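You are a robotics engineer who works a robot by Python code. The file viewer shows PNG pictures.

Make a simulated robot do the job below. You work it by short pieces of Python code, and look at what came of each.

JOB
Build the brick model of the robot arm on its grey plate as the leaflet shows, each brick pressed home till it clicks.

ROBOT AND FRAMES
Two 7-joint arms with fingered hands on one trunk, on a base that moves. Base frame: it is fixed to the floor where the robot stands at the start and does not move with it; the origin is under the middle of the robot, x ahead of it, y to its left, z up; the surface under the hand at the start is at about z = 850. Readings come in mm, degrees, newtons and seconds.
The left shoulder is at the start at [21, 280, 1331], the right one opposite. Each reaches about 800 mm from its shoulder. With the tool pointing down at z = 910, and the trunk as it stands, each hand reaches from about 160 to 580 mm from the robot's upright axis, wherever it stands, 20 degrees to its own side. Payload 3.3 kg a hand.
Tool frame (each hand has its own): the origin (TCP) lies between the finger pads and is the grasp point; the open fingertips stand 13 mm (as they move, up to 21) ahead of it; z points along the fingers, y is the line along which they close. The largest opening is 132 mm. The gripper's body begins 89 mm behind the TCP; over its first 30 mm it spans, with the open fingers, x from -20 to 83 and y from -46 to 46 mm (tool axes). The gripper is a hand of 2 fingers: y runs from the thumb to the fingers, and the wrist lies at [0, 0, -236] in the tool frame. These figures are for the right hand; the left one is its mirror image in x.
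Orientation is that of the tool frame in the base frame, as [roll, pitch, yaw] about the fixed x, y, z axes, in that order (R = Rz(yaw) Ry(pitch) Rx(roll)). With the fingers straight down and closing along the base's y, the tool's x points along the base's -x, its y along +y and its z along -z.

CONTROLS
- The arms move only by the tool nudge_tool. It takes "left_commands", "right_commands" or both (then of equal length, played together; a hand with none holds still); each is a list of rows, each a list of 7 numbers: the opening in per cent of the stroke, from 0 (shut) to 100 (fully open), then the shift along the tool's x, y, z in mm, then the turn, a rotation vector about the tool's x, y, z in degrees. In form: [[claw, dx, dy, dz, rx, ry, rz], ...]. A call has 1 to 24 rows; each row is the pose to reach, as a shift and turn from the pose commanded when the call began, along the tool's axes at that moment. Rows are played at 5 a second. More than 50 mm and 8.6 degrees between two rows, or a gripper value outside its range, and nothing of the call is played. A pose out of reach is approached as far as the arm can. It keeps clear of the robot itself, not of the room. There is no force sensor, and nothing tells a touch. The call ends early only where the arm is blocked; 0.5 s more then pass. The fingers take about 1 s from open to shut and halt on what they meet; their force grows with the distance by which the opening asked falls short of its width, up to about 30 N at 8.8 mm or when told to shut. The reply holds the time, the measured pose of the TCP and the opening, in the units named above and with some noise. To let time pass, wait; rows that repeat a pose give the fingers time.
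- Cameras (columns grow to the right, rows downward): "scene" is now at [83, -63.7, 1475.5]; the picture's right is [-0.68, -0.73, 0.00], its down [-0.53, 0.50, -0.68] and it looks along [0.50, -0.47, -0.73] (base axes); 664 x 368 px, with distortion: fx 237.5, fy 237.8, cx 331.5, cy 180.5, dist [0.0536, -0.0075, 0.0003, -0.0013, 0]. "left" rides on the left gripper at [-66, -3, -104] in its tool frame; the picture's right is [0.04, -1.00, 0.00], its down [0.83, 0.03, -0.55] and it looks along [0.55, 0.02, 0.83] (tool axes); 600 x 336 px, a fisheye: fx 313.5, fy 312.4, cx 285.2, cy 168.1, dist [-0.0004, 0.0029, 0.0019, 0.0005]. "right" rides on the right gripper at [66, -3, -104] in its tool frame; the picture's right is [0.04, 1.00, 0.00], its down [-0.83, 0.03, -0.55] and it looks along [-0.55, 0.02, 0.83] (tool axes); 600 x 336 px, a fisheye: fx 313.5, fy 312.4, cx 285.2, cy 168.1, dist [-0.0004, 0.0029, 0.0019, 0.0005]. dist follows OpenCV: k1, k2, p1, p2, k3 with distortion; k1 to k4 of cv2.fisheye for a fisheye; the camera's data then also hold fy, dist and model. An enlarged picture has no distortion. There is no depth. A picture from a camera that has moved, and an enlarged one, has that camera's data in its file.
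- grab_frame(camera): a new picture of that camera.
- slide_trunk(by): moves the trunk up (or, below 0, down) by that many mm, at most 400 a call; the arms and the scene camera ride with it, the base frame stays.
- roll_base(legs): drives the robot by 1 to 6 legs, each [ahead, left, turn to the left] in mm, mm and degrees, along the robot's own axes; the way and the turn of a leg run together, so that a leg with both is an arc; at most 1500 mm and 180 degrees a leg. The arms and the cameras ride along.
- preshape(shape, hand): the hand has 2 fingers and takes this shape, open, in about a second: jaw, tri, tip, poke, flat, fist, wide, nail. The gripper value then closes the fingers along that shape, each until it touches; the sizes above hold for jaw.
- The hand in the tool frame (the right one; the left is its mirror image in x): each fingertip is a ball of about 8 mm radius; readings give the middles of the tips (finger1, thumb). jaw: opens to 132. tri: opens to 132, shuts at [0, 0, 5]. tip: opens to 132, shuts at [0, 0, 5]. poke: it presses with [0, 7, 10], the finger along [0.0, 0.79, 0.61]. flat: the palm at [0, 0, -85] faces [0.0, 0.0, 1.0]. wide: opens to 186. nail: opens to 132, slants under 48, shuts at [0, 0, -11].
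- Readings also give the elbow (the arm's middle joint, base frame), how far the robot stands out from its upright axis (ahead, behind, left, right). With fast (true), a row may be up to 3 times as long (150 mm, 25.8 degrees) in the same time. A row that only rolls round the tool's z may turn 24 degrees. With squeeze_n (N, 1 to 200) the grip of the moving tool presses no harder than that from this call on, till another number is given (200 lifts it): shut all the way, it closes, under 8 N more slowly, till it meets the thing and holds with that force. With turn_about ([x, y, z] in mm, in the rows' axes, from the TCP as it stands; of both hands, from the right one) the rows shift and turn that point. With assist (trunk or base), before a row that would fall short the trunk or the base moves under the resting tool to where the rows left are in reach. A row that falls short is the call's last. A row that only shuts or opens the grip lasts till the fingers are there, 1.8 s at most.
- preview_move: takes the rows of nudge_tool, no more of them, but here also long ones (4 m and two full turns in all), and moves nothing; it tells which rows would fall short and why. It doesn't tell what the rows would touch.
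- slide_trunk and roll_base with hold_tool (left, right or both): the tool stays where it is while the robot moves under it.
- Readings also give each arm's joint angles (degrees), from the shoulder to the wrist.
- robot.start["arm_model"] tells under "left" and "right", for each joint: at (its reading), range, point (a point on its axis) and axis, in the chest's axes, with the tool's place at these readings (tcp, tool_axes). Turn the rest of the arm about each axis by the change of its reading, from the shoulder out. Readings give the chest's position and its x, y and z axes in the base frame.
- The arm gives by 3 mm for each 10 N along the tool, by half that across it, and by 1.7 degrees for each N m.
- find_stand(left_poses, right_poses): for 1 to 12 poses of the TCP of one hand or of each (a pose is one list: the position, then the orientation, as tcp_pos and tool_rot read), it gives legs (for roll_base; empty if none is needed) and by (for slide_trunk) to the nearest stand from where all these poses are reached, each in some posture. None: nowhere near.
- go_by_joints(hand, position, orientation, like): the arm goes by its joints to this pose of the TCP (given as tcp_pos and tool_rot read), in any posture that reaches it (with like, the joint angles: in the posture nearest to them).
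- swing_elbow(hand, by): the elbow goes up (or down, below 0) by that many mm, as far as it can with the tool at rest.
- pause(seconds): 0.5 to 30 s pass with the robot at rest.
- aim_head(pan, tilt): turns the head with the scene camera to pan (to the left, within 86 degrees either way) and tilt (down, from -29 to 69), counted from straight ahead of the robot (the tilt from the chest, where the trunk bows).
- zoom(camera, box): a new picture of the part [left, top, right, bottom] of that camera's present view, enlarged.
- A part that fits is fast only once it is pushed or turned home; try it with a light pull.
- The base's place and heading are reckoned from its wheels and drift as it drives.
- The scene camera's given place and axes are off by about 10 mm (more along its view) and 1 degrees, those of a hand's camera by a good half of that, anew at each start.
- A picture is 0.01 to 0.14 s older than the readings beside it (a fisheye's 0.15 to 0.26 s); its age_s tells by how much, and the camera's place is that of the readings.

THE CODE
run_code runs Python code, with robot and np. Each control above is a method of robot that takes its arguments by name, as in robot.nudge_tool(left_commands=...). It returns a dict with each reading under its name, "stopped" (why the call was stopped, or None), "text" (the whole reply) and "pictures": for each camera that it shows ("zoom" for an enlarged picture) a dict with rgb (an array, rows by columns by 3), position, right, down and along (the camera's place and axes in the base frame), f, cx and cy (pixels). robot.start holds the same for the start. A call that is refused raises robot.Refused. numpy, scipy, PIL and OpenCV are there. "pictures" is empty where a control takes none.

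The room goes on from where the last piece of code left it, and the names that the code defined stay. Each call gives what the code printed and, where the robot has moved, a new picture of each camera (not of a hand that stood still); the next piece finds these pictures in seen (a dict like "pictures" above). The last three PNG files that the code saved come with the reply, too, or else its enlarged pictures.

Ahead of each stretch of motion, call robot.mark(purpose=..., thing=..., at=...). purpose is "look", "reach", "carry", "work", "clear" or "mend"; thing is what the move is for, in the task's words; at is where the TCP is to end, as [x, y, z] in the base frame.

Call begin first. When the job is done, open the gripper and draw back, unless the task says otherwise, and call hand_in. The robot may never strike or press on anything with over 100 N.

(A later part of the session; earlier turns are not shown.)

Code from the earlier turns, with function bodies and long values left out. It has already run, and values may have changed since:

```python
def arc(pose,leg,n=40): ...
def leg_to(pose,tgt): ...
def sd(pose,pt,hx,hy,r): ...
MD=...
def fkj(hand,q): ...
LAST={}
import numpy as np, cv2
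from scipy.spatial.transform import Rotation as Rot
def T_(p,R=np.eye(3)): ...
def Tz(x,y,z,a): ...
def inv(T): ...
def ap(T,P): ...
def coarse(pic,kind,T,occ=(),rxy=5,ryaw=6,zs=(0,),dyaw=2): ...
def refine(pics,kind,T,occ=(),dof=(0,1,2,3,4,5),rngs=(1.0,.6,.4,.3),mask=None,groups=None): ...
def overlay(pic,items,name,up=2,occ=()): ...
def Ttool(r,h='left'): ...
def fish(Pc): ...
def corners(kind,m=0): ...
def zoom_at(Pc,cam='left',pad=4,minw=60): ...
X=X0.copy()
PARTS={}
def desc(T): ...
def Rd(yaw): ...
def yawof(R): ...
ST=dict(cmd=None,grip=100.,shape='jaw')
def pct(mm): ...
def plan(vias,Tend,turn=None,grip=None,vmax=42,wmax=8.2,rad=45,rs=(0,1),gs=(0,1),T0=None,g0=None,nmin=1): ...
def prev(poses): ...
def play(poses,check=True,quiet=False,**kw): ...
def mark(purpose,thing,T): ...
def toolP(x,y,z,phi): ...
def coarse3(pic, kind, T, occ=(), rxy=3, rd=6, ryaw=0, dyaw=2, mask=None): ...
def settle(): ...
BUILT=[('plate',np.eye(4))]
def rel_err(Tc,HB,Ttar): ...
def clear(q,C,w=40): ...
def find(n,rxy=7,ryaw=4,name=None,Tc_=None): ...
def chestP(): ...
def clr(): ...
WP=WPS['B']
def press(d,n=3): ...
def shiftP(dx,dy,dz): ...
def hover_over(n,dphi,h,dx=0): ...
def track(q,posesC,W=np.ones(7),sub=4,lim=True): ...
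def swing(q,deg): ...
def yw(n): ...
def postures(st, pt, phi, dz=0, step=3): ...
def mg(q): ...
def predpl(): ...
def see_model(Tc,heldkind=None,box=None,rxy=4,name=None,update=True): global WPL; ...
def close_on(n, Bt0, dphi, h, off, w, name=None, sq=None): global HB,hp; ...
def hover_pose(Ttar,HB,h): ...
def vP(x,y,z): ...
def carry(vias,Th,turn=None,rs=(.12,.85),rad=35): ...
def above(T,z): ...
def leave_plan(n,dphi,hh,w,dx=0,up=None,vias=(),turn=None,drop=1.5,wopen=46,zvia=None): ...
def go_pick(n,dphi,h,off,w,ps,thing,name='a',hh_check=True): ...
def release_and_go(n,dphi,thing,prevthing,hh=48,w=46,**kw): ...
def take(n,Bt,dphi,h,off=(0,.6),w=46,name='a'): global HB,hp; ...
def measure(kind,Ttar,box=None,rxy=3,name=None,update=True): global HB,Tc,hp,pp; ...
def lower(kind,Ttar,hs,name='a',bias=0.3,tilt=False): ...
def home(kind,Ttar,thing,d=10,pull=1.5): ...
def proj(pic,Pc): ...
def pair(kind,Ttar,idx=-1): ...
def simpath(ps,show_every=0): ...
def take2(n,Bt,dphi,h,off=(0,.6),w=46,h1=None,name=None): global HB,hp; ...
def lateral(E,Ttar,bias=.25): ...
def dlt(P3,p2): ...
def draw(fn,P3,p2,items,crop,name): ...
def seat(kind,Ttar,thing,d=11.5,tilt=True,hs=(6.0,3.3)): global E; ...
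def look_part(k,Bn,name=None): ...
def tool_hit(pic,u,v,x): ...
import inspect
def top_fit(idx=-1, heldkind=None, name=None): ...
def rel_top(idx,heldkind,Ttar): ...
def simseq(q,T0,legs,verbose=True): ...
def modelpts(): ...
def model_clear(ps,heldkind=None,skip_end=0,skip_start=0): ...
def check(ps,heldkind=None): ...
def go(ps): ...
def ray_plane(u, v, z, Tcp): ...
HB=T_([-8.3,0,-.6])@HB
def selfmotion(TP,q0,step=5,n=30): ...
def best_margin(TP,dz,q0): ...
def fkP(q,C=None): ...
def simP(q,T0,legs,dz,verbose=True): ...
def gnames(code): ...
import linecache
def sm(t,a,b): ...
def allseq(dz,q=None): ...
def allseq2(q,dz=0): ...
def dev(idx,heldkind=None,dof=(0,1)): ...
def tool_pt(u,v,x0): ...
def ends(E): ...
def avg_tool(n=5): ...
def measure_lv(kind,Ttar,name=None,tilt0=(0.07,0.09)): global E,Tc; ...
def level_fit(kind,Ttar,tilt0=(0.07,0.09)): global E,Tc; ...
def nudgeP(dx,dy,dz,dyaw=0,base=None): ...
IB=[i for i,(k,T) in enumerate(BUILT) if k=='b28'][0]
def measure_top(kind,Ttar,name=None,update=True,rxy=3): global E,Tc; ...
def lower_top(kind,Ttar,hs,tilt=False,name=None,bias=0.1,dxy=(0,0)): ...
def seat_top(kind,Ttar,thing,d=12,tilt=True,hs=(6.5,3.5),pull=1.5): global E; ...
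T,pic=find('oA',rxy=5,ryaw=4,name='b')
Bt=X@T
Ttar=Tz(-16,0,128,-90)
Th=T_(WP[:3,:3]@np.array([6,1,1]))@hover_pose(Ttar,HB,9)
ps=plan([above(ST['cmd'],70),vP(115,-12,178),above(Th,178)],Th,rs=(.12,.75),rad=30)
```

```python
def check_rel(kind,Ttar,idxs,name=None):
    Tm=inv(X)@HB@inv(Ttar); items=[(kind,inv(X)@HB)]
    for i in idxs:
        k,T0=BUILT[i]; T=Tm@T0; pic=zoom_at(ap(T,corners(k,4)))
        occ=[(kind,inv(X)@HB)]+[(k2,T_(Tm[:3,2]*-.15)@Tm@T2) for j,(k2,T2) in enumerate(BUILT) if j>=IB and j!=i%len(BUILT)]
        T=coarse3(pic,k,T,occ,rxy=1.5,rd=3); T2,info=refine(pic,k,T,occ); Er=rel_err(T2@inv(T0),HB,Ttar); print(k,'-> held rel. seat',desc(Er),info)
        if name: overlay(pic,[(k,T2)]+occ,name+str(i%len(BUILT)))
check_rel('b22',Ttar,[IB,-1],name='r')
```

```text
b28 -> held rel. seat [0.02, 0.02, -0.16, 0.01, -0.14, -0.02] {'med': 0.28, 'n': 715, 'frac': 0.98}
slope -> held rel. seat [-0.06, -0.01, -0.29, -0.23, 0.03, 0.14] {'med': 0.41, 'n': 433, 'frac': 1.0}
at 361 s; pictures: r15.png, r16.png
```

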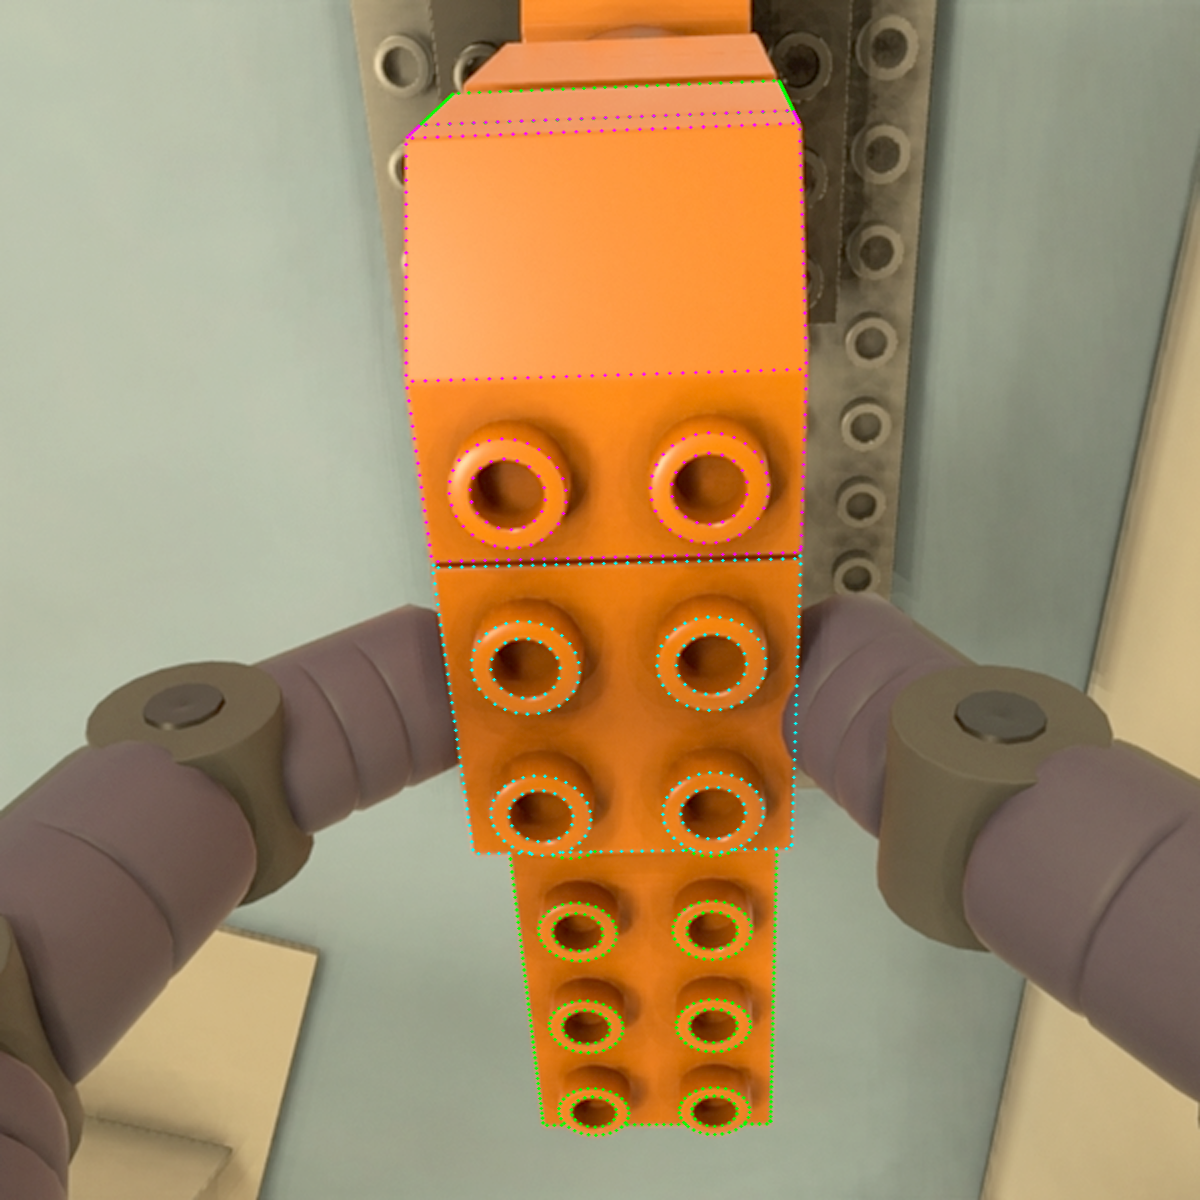

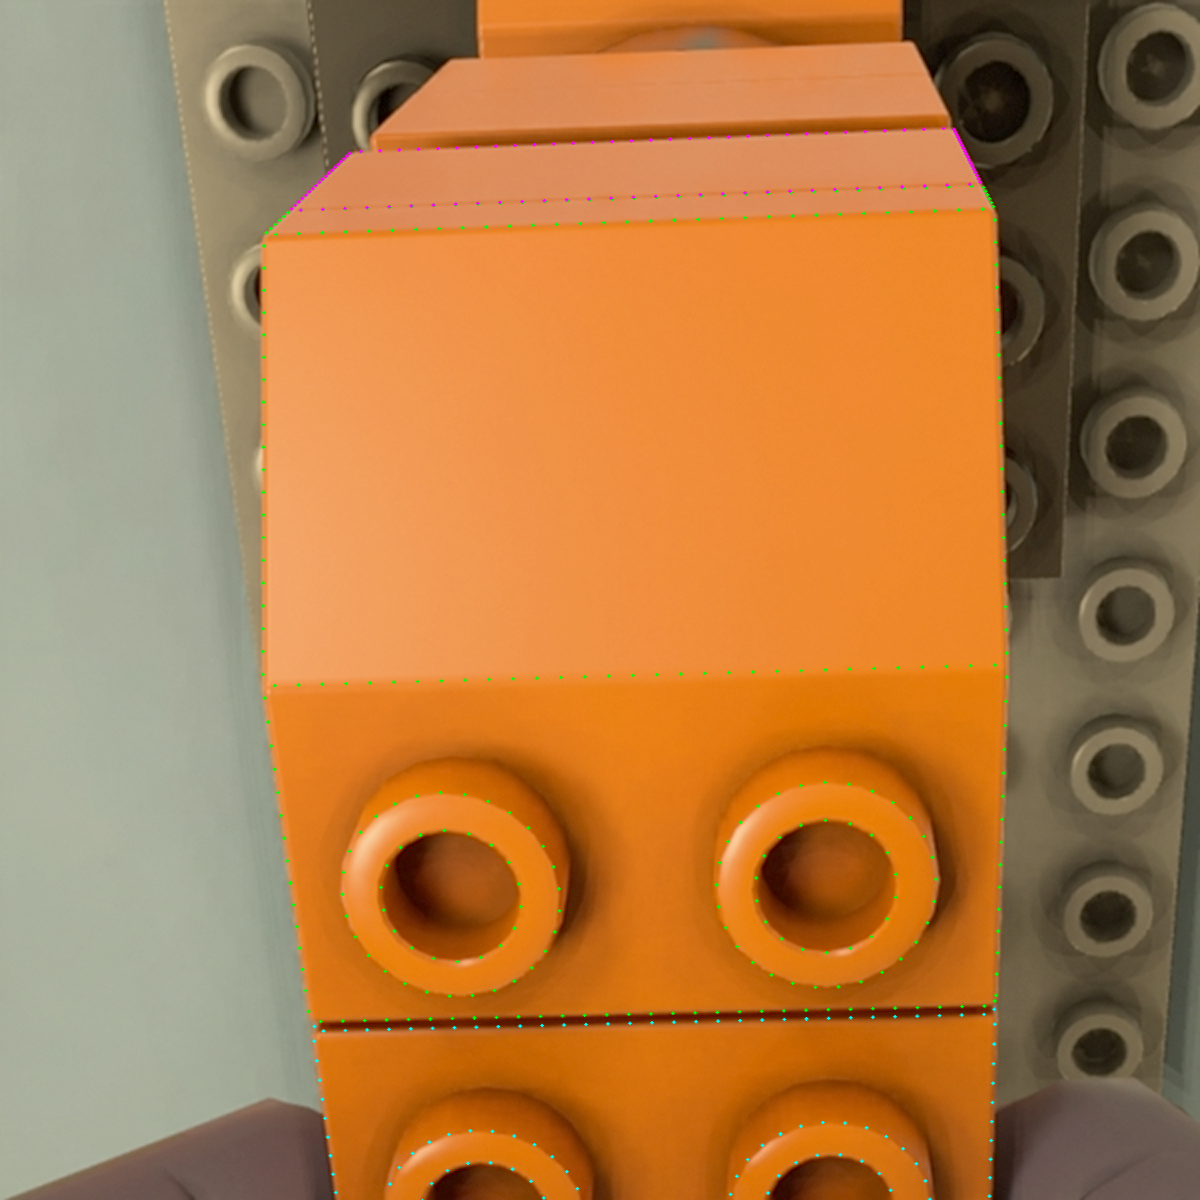

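```python
BUILT.append(('b22',Ttar.copy())); WPL=WP@Tz(1.3,-2.8,0,0.35)
PARTS['s4']=('slope',Tz(-143.3,10,0,17.5)); PARTS['tile']=('tile',Tz(-205.5,5.5,0,22.4)); PARTS['one']=('one',Tz(269.3,52.8,0,0))
q0=np.array(LAST['left_joint angles']); T0=shiftP(0,0,-1.0)
Th=hover_over('s4',0,48)
ps=[(0,T0),(pct(46),T0)]+plan([above(T0,180),vP(-135,5,178)],Th,T0=T0,g0=pct(46),grip=pct(46),rs=(.3,.85),rad=35)
full=ps+plan([],hover_over('s4',0,17),T0=Th,g0=pct(46),vmax=16); check(full); o=simpath(full,2); print(prev(full))
for q,e in selfmotion(inv(WP)@hover_over('s4',0,17),o[-1][0],n=24)[::3]:
    rg=MD['left'][5]; m=np.minimum(q-rg[:,0],rg[:,1]-q).min(); print('  ',q.round().astype(int).tolist(),'margin %.0f err %.1f'%(m,e),'elbow',fkP(q)[1][3].round(),clear(q,chestP()))
```

```text
rows 14 end q [119, 128, -146, 31, -53, 15, -80] maxerr 20.3 | leaflet hand 151 |  wall f2 30 | every row is in reach
model clearance: f1b -7, f1b 4, f1b 4, f1b 15, f1b 15, f1b 37, f1b 57, f1 55, hand 51, hand 40, hand 36, hand 34, hand 32, hand 32
     [-14.  -2. 144.] [1, 113, -110, 91, 17, 23, -16] 0.0 leaflet hand 151, wall f2 38
     [-14.  -2. 159.] [1, 116, -109, 92, 17, 24, -16] 0.0 leaflet hand 151, wall f2 38
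     [-70.   1. 179.] [10, 114, -127, 83, 27, 30, -15] 0.0 leaflet hand 197, wall f2 35
     [-134.    6.  157.] [51, 119, -145, 67, -1, 40, -31] 0.0 leaflet upper 243, wall f2 31
     [-141.    9.   85.] [106, 121, -146, 31, -58, 30, -78] 1.2 leaflet upper 174, wall f2 30
     [-144.   11.   48.] [113, 125, -146, 31, -55, 22, -78] 11.5 leaflet upper 162, wall f2 35
     [-144.   11.   24.] [117, 127, -146, 31, -54, 17, -80] 18.1 leaflet upper 154, wall f2 38
every row is in reach
left fingertips at the last pose, as now bent (base frame): [[704.0, -408.0, 864.0], [745.0, -412.0, 864.0]]
   [144, 126, -223, 0, -9, 61, -31] margin -76 err 0.0 elbow [  21. -175.  358.] leaflet upper 82, wall f2 28
   [143, 127, -227, -1, 1, 62, -21] margin -80 err 0.0 elbow [  16. -183.  354.] leaflet upper 86, wall f2 28
   [140, 127, -230, 1, 11, 60, -11] margin -83 err 0.0 elbow [   7. -185.  360.] leaflet upper 97, wall f2 28
   [136, 125, -231, 8, 18, 56, -4] margin -84 err 0.0 elbow [  -2. -180.  376.] leaflet upper 111, wall f2 28
   [130, 121, -227, 18, 17, 51, -6] margin -80 err 0.0 elbow [  -4. -169.  396.] leaflet upper 123, wall f2 28
   [127, 120, -220, 23, 9, 49, -13] margin -73 err 0.0 elbow [  -4. -162.  406.] leaflet upper 129, wall f2 28
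   [126, 119, -212, 24, 0, 49, -22] margin -65 err 0.0 elbow [  -2. -159.  409.] leaflet upper 129, wall f2 28
   [128, 120, -207, 22, -10, 49, -32] margin -60 err 0.0 elbow [   1. -158.  405.] leaflet upper 124, wall f2 28
   [133, 121, -207, 16, -18, 52, -40] margin -60 err 0.0 elbow [  10. -159.  392.] leaflet upper 110, wall f2 28
   [140, 123, -214, 8, -18, 56, -40] margin -67 err 0.0 elbow [  19. -164.  374.] leaflet upper 92, wall f2 28
   [143, 125, -221, 2, -12, 60, -34] margin -74 err 0.0 elbow [  22. -173.  361.] leaflet upper 83, wall f2 28
   [144, 127, -226, -1, -2, 62, -24] margin -79 err 0.0 elbow [  18. -181.  355.] leaflet upper 84, wall f2 28
   [141, 127, -229, 0, 8, 61, -14] margin -82 err 0.0 elbow [  10. -185.  357.] leaflet upper 93, wall f2 28
   [137, 126, -231, 5, 17, 57, -6] margin -84 err 0.0 elbow [   1. -183.  370.] leaflet upper 107, wall f2 28
   [132, 122, -229, 15, 18, 52, -4] margin -82 err 0.0 elbow [  -4. -172.  390.] leaflet upper 121, wall f2 28
   [128, 120, -222, 22, 12, 50, -11] margin -75 err 0.0 elbow [  -4. -164.  403.] leaflet upper 128, wall f2 28
   [126, 119, -215, 24, 3, 49, -20] margin -68 err 0.0 elbow [  -3. -160.  408.] leaflet upper 130, wall f2 28
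at 361 s; pictures: scene
```

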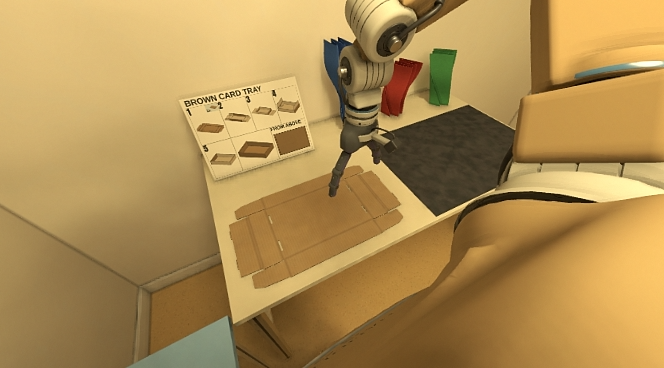

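```python
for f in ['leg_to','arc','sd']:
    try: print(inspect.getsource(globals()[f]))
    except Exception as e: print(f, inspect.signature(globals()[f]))
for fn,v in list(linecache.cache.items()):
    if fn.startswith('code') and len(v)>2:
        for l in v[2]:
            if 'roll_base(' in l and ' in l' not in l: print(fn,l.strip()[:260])
print(LAST['robot x, y, heading'],LAST['stands out'],desc(chestP()))
bx,by,bh=LAST['robot x, y, heading']; print(desc(inv(WP)@Tz(bx,by,WP[2,3],bh)))
```

```text
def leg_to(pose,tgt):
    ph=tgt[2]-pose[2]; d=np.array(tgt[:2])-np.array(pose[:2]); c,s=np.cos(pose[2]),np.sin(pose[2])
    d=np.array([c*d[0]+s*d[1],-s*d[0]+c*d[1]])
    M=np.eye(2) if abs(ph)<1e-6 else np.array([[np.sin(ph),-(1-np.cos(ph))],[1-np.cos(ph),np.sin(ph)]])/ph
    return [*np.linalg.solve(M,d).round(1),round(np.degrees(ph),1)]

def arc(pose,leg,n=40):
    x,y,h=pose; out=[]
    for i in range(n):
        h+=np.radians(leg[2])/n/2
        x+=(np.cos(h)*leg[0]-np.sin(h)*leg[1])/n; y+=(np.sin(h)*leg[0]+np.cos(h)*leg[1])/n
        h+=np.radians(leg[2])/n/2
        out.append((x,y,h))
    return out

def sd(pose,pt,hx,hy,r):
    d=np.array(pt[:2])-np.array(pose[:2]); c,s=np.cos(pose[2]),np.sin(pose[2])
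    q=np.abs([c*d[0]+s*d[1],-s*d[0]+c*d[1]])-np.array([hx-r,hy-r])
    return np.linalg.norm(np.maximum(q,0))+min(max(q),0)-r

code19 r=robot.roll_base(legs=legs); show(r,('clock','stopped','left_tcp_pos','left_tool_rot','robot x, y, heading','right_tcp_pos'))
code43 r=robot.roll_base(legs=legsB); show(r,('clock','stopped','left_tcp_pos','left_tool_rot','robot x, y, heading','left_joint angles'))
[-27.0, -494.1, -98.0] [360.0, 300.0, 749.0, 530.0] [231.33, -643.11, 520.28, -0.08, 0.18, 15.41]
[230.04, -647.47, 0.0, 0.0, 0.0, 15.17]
at 361 s; pictures: none, as the robot has not moved
```

```python
def ymax(x,h,gap=15):
    for y in np.arange(-620,-700,-1.):
        if min(sd((x,y,np.radians(h)),(xx,-507),97,92,15) for xx in range(0,500,8))>=gap: return y
Cnow=chestP(); stnow=(230.04,-647.47,15.17); Crel=inv(Tz(stnow[0],stnow[1],0,stnow[2]))@Cnow
def chest_at(st,dz): return Tz(st[0],st[1],dz,st[2])@Crel
def tilt_pose(x,y,z,phi,tilt):   # lean the wrist toward the robot (-y) by tilt
    return WP@T_([x,y,z],Rot.from_euler('x',tilt,degrees=True).as_matrix()@Rd(phi))
def run_seq(q,C,T0,legs):
    Ci=inv(WP@C); rg=MD['left'][5]; out=[]
    for name,vias,Te in legs:
        ps=plan(vias,Te,T0=T0,g0=0,rs=(.12,.88),rad=30,vmax=45)
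        o=track(q,[Ci@T for g,T in ps],sub=2); q=o[-1][0]; T0=Te
        out.append((name,min(np.minimum(qq-rg[:,0],rg[:,1]-qq).min() for qq,_ in o),max(e for _,e in o),q.copy()))
    return out
Tst=toolP(-16,0,182,0); Ls=hover_over('s4',0,17); Ms=toolP(16,0,145,0); Ns=tilt_pose(269,53,15,90,12); Os=tilt_pose(56,-8,143,90,12); Ts_=hover_over('tile',0,-4); Us=toolP(-16,0,147,0)
legs=[('s4',[vP(-135,5,180)],Ls),('pl',[above(Ls,185),above(Ms,182)],Ms),('one',[above(Ms,185),vP(130,10,175),above(Ns,70)],Ns),('pl',[above(Ns,70),vP(130,0,178),above(Os,178)],Os),('tile',[above(Os,190),vP(-150,0,185),above(Ts_,60)],Ts_),('pl',[above(Ts_,60),vP(-150,0,175),above(Us,175)],Us)]
import time; t0=time.time()
qtop=track(q0,[inv(WP@Cnow)@Tst],sub=4)[-1][0]
for x,h in ((200,25),(180,25),(160,20),(150,12),(170,15),(190,33),(130,10)):
    y=ymax(x,h); st=(x,y,h)
    lg=min(sd((x,y,np.radians(h)),o_,285,270,80) for o_ in [(545,-505),(545,-465),(600,-565),(-220,-470)])
    for dz in (0,-35):
        q=qtop
        for s in (.25,.5,.75,1):
            Cs=chest_at(np.array(stnow)+(np.array(st)-np.array(stnow))*s,dz*s); q=track(q,[inv(WP@Cs)@Tst],sub=3)[-1][0]
        print(st,'legs %d'%lg,dz,' '.join('%s:%d/%d'%(n,m,e) for n,m,e,_ in run_seq(q,chest_at(st,dz),Tst,legs)))
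print(time.time()-t0)
```

```text
(200, np.float64(-642.0), 25) legs 85 0 s4:23/0 pl:22/0 one:3/97 pl:3/77 tile:9/1 pl:0/61
(200, np.float64(-642.0), 25) legs 85 -35 s4:17/0 pl:16/0 one:2/59 pl:2/45 tile:0/19 pl:0/15
(180, np.float64(-642.0), 25) legs 79 0 s4:22/0 pl:21/0 one:0/97 pl:0/77 tile:12/0 pl:0/63
(180, np.float64(-642.0), 25) legs 79 -35 s4:16/0 pl:15/0 one:0/61 pl:0/46 tile:8/0 pl:2/0
(160, np.float64(-638.0), 20) legs 56 0 s4:22/0 pl:21/0 one:1/83 pl:1/65 tile:5/0 pl:0/152
(160, np.float64(-638.0), 20) legs 56 -35 s4:16/0 pl:15/0 one:0/48 pl:0/36 tile:3/1 pl:0/0
(150, np.float64(-630.0), 12) legs 51 0 s4:0/3 pl:5/0 one:12/0 pl:13/0 tile:0/13 pl:0/8
(150, np.float64(-630.0), 12) legs 51 -35 s4:0/0 pl:5/0 one:15/0 pl:15/0 tile:0/3 pl:0/81
(170, np.float64(-633.0), 15) legs 66 0 s4:1/5 pl:2/0 one:3/57 pl:3/45 tile:1/12 pl:0/290
(170, np.float64(-633.0), 15) legs 66 -35 s4:0/8 pl:6/0 one:15/0 pl:17/0 tile:1/11 pl:0/3
(190, np.float64(-647.0), 33) legs 90 0 s4:22/0 pl:16/0 one:0/133 pl:0/120 tile:18/0 pl:18/0
(190, np.float64(-647.0), 33) legs 90 -35 s4:15/0 pl:12/0 one:0/95 pl:0/72 tile:15/0 pl:16/0
(130, np.float64(-627.0), 10) legs 35 0 s4:0/2 pl:4/0 one:15/0 pl:16/0 tile:0/7 pl:0/2
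(130, np.float64(-627.0), 10) legs 35 -35 s4:0/0 pl:4/0 one:14/0 pl:15/0 tile:0/0 pl:2/0
8.559323072433472
at 361 s; pictures: none, as the robot has not moved
```

```python
def selfmotionC(TP,q,C,step=6,n=14):
    T=inv(C)@TP; rg=MD['left'][5]; out=[]
    for sg in (1,-1):
        qq=q.copy(); npv=None; lst=[]
        for i in range(n):
            nn=np.linalg.svd(fkj('left',qq)[3])[2][-1]; nn=nn*sg*np.sign(nn[0]+1e-9) if npv is None else nn*np.sign(nn@npv); npv=nn
            qq,e=track(qq+nn*step,[T],sub=1)[-1]
            if e>.5 or np.minimum(qq-rg[:,0],rg[:,1]-qq).min()<3: break
            lst.append(qq.copy())
        out=out+lst if sg==1 else lst[::-1]+[q]+out
    return out
for st,dz in (((180,-642,25),0),((180,-642,25),-25),((160,-638,20),0),((170,-640,23),-15),((160,-642,25),-15)):
    C=chest_at(st,dz); q=qtop
    for s in (.25,.5,.75,1):
        Cs=chest_at(np.array(stnow)+(np.array(st)-np.array(stnow))*s,dz*s); q=track(q,[inv(WP@Cs)@Tst],sub=3)[-1][0]
    o=run_seq(q,C,Tst,legs[:2]+[('up',[],toolP(16,0,182,0))]); q1=o[-1][3]
    print(st,dz,'s4 margin %d'%o[0][1],q1.round().astype(int).tolist(),'elbow z %.0f'%fkP(q1,C)[1][3][2])
    for qs in selfmotionC(T_([16,0,182],Rd(0)),q1,C)[::3]:
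        if qs[0]<q1[0]-5: continue
        o=run_seq(qs,C,toolP(16,0,182,0),[('one',[vP(130,10,175),above(Ns,70)],Ns)]+legs[3:])
        print('     j1 %d elbow z %.0f |'%(qs[0],fkP(qs,C)[1][3][2]),' '.join('%s:%d/%d'%(n,m,e) for n,m,e,_ in o),o[0][3].round().astype(int).tolist(),clear(o[0][3],C))
```

```text
(180, -642, 25) 0 s4 margin 22 [-19, 126, -62, 103, -5, 21, -11] elbow z 659
     j1 -19 elbow z 659 | one:1/100 pl:1/80 tile:12/0 pl:0/63 [-65, 126, 4, 90, -21, 2, 87] leaflet wrist 108, wall hand 42
     j1 -7 elbow z 653 | one:1/100 pl:1/79 tile:10/1 pl:0/63 [-65, 125, 4, 90, -22, 2, 87] leaflet wrist 108, wall hand 42
     j1 3 elbow z 640 | one:0/97 pl:0/77 tile:12/0 pl:0/63 [-66, 128, 3, 89, -20, 2, 89] leaflet wrist 107, wall hand 43
     j1 16 elbow z 623 | one:0/0 pl:1/0 tile:2/4 pl:0/63 [37, 50, -36, 46, -62, -35, 35] leaflet upper 42, wall hand 24
     j1 29 elbow z 604 | one:4/0 pl:4/0 tile:0/5 pl:0/63 [41, 51, -47, 47, -61, -29, 41] leaflet upper 52, wall hand 24
(180, -642, 25) -25 s4 margin 18 [-19, 131, -64, 104, -1, 24, -9] elbow z 653
     j1 -22 elbow z 653 | one:2/78 pl:2/61 tile:11/0 pl:2/74 [-64, 128, 2, 90, -20, 2, 93] leaflet wrist 103, wall hand 42
     j1 -12 elbow z 651 | one:1/76 pl:1/58 tile:10/1 pl:2/74 [-65, 128, 3, 89, -22, 2, 92] leaflet wrist 103, wall hand 41
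     j1 -1 elbow z 642 | one:1/76 pl:1/58 tile:10/1 pl:2/74 [-65, 128, 3, 89, -21, 2, 92] leaflet wrist 103, wall hand 41
     j1 10 elbow z 626 | one:0/74 pl:0/55 tile:12/0 pl:1/166 [-66, 129, 3, 89, -21, 3, 93] leaflet wrist 104, wall hand 41
     j1 22 elbow z 606 | one:0/0 pl:0/0 tile:7/19 pl:0/7 [42, 55, -47, 53, -66, -30, 46] leaflet upper 43, wall hand 24
     j1 35 elbow z 583 | one:0/0 pl:0/0 tile:7/19 pl:0/7 [42, 55, -47, 53, -66, -30, 46] leaflet upper 43, wall hand 24
(160, -638, 20) 0 s4 margin 22 [-12, 126, -72, 106, -3, 19, -11] elbow z 663
     j1 -16 elbow z 663 | one:2/81 pl:2/68 tile:0/1 pl:0/152 [-63, 119, -4, 92, -12, -2, 97] leaflet wrist 97, wall hand 40
     j1 -4 elbow z 661 | one:0/81 pl:0/64 tile:1/1 pl:0/152 [-65, 119, 3, 90, -20, -1, 90] leaflet wrist 106, wall hand 38
     j1 7 elbow z 652 | one:0/0 pl:1/5 tile:2/1 pl:0/152 [27, 53, -24, 52, -63, -38, 38] leaflet upper 40, wall hand 24
     j1 20 elbow z 637 | one:7/0 pl:7/0 tile:0/12 pl:0/7 [32, 56, -38, 53, -62, -31, 45] leaflet upper 55, wall hand 24
     j1 33 elbow z 618 | one:11/0 pl:12/0 tile:0/12 pl:0/7 [39, 59, -54, 54, -60, -23, 53] leaflet upper 70, wall hand 24
     j1 47 elbow z 596 | one:14/0 pl:15/0 tile:1/12 pl:1/74 [46, 60, -70, 56, -57, -17, 59] leaflet fore 81, wall hand 24
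(170, -640, 23) -15 s4 margin 19 [-17, 129, -67, 105, -2, 22, -9] elbow z 658
     j1 -20 elbow z 658 | one:0/74 pl:0/61 tile:1/0 pl:2/178 [-65, 118, 7, 91, -22, -3, 92] leaflet wrist 93, wall hand 42
     j1 -9 elbow z 655 | one:0/74 pl:0/59 tile:0/0 pl:2/178 [-65, 124, 2, 90, -19, 0, 95] leaflet wrist 99, wall hand 42
     j1 1 elbow z 646 | one:0/78 pl:0/61 tile:0/0 pl:2/178 [-65, 127, 1, 90, -20, 2, 94] leaflet wrist 105, wall hand 41
     j1 14 elbow z 631 | one:0/3 pl:1/0 tile:1/10 pl:0/8 [36, 54, -38, 52, -65, -33, 43] leaflet upper 42, wall hand 24
     j1 26 elbow z 611 | one:1/0 pl:1/0 tile:0/11 pl:0/7 [37, 54, -39, 52, -65, -33, 44] leaflet upper 43, wall hand 24
     j1 39 elbow z 589 | one:5/0 pl:6/0 tile:0/12 pl:0/6 [43, 57, -55, 54, -63, -25, 51] leaflet upper 58, wall hand 24
(160, -642, 25) -15 s4 margin 19 [-21, 130, -59, 105, -4, 22, -7] elbow z 656
     j1 -21 elbow z 656 | one:0/92 pl:0/71 tile:12/0 pl:19/0 [-66, 131, 3, 88, -19, 4, 92] leaflet wrist 103, wall hand 44
     j1 -10 elbow z 650 | one:0/92 pl:0/71 tile:12/0 pl:19/0 [-66, 131, 3, 88, -19, 4, 92] leaflet wrist 103, wall hand 44
     j1 0 elbow z 637 | one:0/92 pl:0/71 tile:12/0 pl:19/0 [-66, 132, 2, 88, -19, 4, 93] leaflet wrist 103, wall hand 44
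     j1 12 elbow z 619 | one:0/92 pl:0/71 tile:17/0 pl:11/0 [-66, 129, 5, 88, -21, 3, 90] leaflet wrist 104, wall hand 42
     j1 24 elbow z 597 | one:0/0 pl:1/0 tile:1/8 pl:5/0 [47, 50, -53, 45, -63, -28, 44] leaflet upper 49, wall hand 24
at 361 s; pictures: none, as the robot has not moved
```

```python
pB=(stnow[0],stnow[1],np.radians(stnow[2])); stC=(190,-651,31); pC=(stC[0],stC[1],np.radians(stC[2]))
legC=[float(x) for x in leg_to(pB,pC)]; print(legC)
path=arc(pB,legC,8)
print('col',[round(min(sd(p,(x,-507),97,92,15) for x in range(0,500,5))) for p in [pB]+path],'legs',[round(min(sd(p,o_,285,270,80) for p in path)) for o_ in [(545,-505),(545,-465),(600,-565),(-220,-470)]])
for p in path:
    C=chest_at((p[0],p[1],np.degrees(p[2])),0); print(np.round(desc(fkP(qtop,C)[0])).tolist(),clear(qtop,C))
C=chest_at(stC,0); Tr=WP@fkP(qtop,C)[0]; Tr=T_(Tr[:3,3],Rd(yawof(Tr[:3,:3])))
o=run_seq(qtop,C,Tr,[('s4',[above(Ls,90)],Ls)]+legs[1:2]+[('tile',[above(Ms,185),vP(-150,0,185),above(Ts_,60)],Ts_),legs[5]])
for n,m,e,q in o: print(n,round(m),round(e,1),q.round().astype(int).tolist(),clear(q,C))
```

```text
[-38.3, 12.5, 15.8]
col [30, 28, 26, 24, 23, 22, 21, 21, 21] legs [63, 75, 98, 103]
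[-43.0, -9.0, 182.0, -180.0, 0.0, 2.0] leaflet hand 170, wall f2 45
[-70.0, -18.0, 182.0, -180.0, 0.0, 4.0] leaflet hand 187, wall f2 55
[-97.0, -29.0, 182.0, -180.0, 0.0, 6.0] leaflet hand 205, wall f2 66
[-123.0, -40.0, 182.0, -180.0, 0.0, 8.0] leaflet hand 225, wall f2 77
[-149.0, -53.0, 182.0, -180.0, 0.0, 10.0] leaflet hand 245, wall f2 90
[-174.0, -66.0, 182.0, -180.0, 0.0, 12.0] leaflet hand 266, wall f2 104
[-199.0, -80.0, 182.0, -180.0, 0.0, 14.0] leaflet hand 287, wall f2 118
[-223.0, -95.0, 182.0, -180.0, 0.0, 16.0] leaflet upper 299, wall f2 133
s4 30 0.0 [-4, 83, -66, 50, -23, 30, -29] leaflet fore 212, wall f2 28
pl 24 0.0 [-30, 118, -38, 94, -18, 21, -15] leaflet hand 133, wall f2 37
tile 17 0.0 [-5, 68, -90, 19, 8, 49, -3] leaflet upper 188, wall f2 34
pl 29 0.0 [-15, 113, -47, 92, -26, 20, -24] leaflet hand 154, wall f2 37
at 361 s; pictures: none, as the robot has not moved
```

```python
stC=(168,-650,31); pC=(stC[0],stC[1],np.radians(stC[2])); legC=[float(x) for x in leg_to(pB,pC)]; path=arc(pB,legC,8); print(legC)
colc=[round(min(sd(p,(x,-507),97,92,15) for x in range(0,500,5))) for p in path]; lg=[round(min(sd(p,o_,285,270,80) for p in path)) for o_ in [(545,-505),(545,-465),(600,-565),(-220,-470)]]; print(colc,lg)
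C=chest_at(stC,0); Tr=WP@fkP(qtop,C)[0]; Tr=T_(Tr[:3,3],Rd(yawof(Tr[:3,:3]))); print(np.round(desc(inv(WP)@Tr)))
o=run_seq(qtop,C,Tr,[('s4',[above(Ls,90)],Ls)]+legs[1:2]+[('tile',[above(Ms,185),vP(-150,0,185),above(Ts_,60)],Ts_),legs[5]])
for n,m,e,q in o: print(n,round(m),round(e,1),q.round().astype(int).tolist(),clear(q,C))
assert min(colc)>=17 and min(lg)>40 and max(e for _,_,e,_ in o)<1
T0=shiftP(0,0,-1.0); Tu=T_([0,0,40])@T0
mark('clear','last orange 2x2 brick',Tu); play([(0,T0),(pct(46),T0),(pct(46),T_([0,0,18])@T0),(pct(46),Tu)],check=False)
mark('reach','last orange slope brick',hover_over('s4',0,18))
r=robot.roll_base(legs=[legC]); LAST.update({k:v for k,v in r.items() if k!='pictures'}); print(r['stopped'],LAST['robot x, y, heading'],LAST['left_joint angles'],desc(inv(WP)@Ttool(LAST)))
```

```text
[-58.2, 22.1, 15.8]
[27, 25, 23, 22, 21, 20, 20, 20] [65, 77, 100, 87]
[-245.  -94.  182.  180.    0.   16.]
s4 29 0.0 [-6, 84, -58, 54, -28, 26, -31] leaflet fore 224, wall f2 28
pl 24 0.0 [-33, 119, -33, 94, -21, 20, -13] leaflet hand 133, wall f2 37
tile 24 0.0 [-1, 76, -83, 35, -7, 40, -15] leaflet upper 215, wall f2 34
pl 27 0.0 [-25, 117, -41, 94, -21, 20, -18] leaflet hand 154, wall f2 37
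t 362.8 rows 4 err(tool) [1.29, 0.14, -2.63, 0.06, 0.04, 0.24] w 47.1 tips [[0.3, 31.6, 5.4], [0.2, -31.0, 4.6]] q [0.0, 119.4, -110.4, 93.3, 18.8, 26.5, -16.7]
None [-2.2, -438.7, -81.7] [0.1, 119.5, -110.4, 93.3, 18.8, 26.6, -16.7] [-242.02, -96.88, 186.98, 179.4, 0.9, 16.47]
at 365 s; pictures: scene, right, left
```

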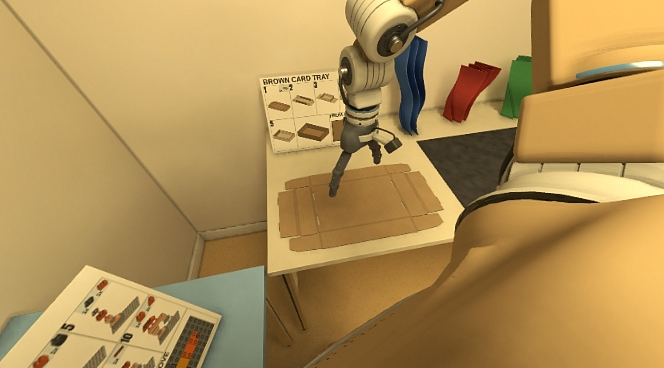

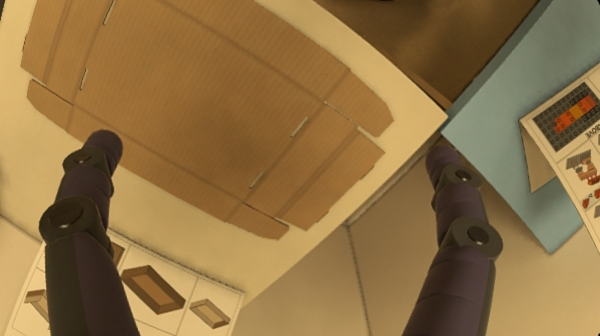

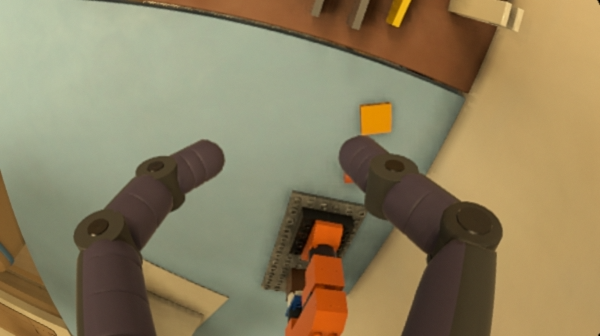

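```python
settle()
Bo=Tz(-27.0,-494.1,0,-98.0); bx,by,bh=LAST['robot x, y, heading']; Bn=Tz(bx,by,0,bh)
Tride=Bn@inv(Bo)@ST['cmd']; Tread=Ttool(LAST); print('ride vs read',desc(inv(Tride)@Tread))
ST['cmd']=T_((Tride[:3,3]+Tread[:3,3])/2,Rot.from_matrix([Tride[:3,:3],Tread[:3,:3]]).mean().as_matrix())
Tc0=predpl(); x=fish(ap(Tc0,corners('plate'))); box=[int(x[:,0].min()-12),int(x[:,1].min()-12),int(x[:,0].max()+12),int(min(336,x[:,1].max()+12))]
pic=robot.zoom(camera='left',box=box)['pictures']['zoom']; occ=[(k,Tc0@T) for k,T in BUILT[1:]]
T=coarse(pic,'plate',Tc0,rxy=9,ryaw=1.5,dyaw=.5); occ=[(k,T@T2) for k,T2 in BUILT[1:]]
T=coarse3(pic,'plate',T,occ,rxy=1.5,rd=4.5); T,info=refine(pic,'plate',T,occ,dof=(0,1,2,5)); print(desc(inv(WP)@Tread@X@T),info)
overlay(pic,[(k,T@T2) for k,T2 in BUILT],'a'); Tnew=T
T3,_=find('tile',rxy=10,ryaw=4,name='b')
```

```text
ride vs read [3.29, 2.5, -2.54, 0.06, -0.06, 0.34]
[-0.75, -5.54, 0.19, -0.0, 0.0, 0.51] {'med': 0.34, 'n': 1262, 'frac': 0.94}
tile [-205.66, 4.68, -1.58, 0.0, 0.0, 22.84] moved [-0.2 -0.8 -1.6] {'med': 0.2, 'n': 297, 'frac': 1.0}
at 365 s; pictures: scene, a.png, b.png
```

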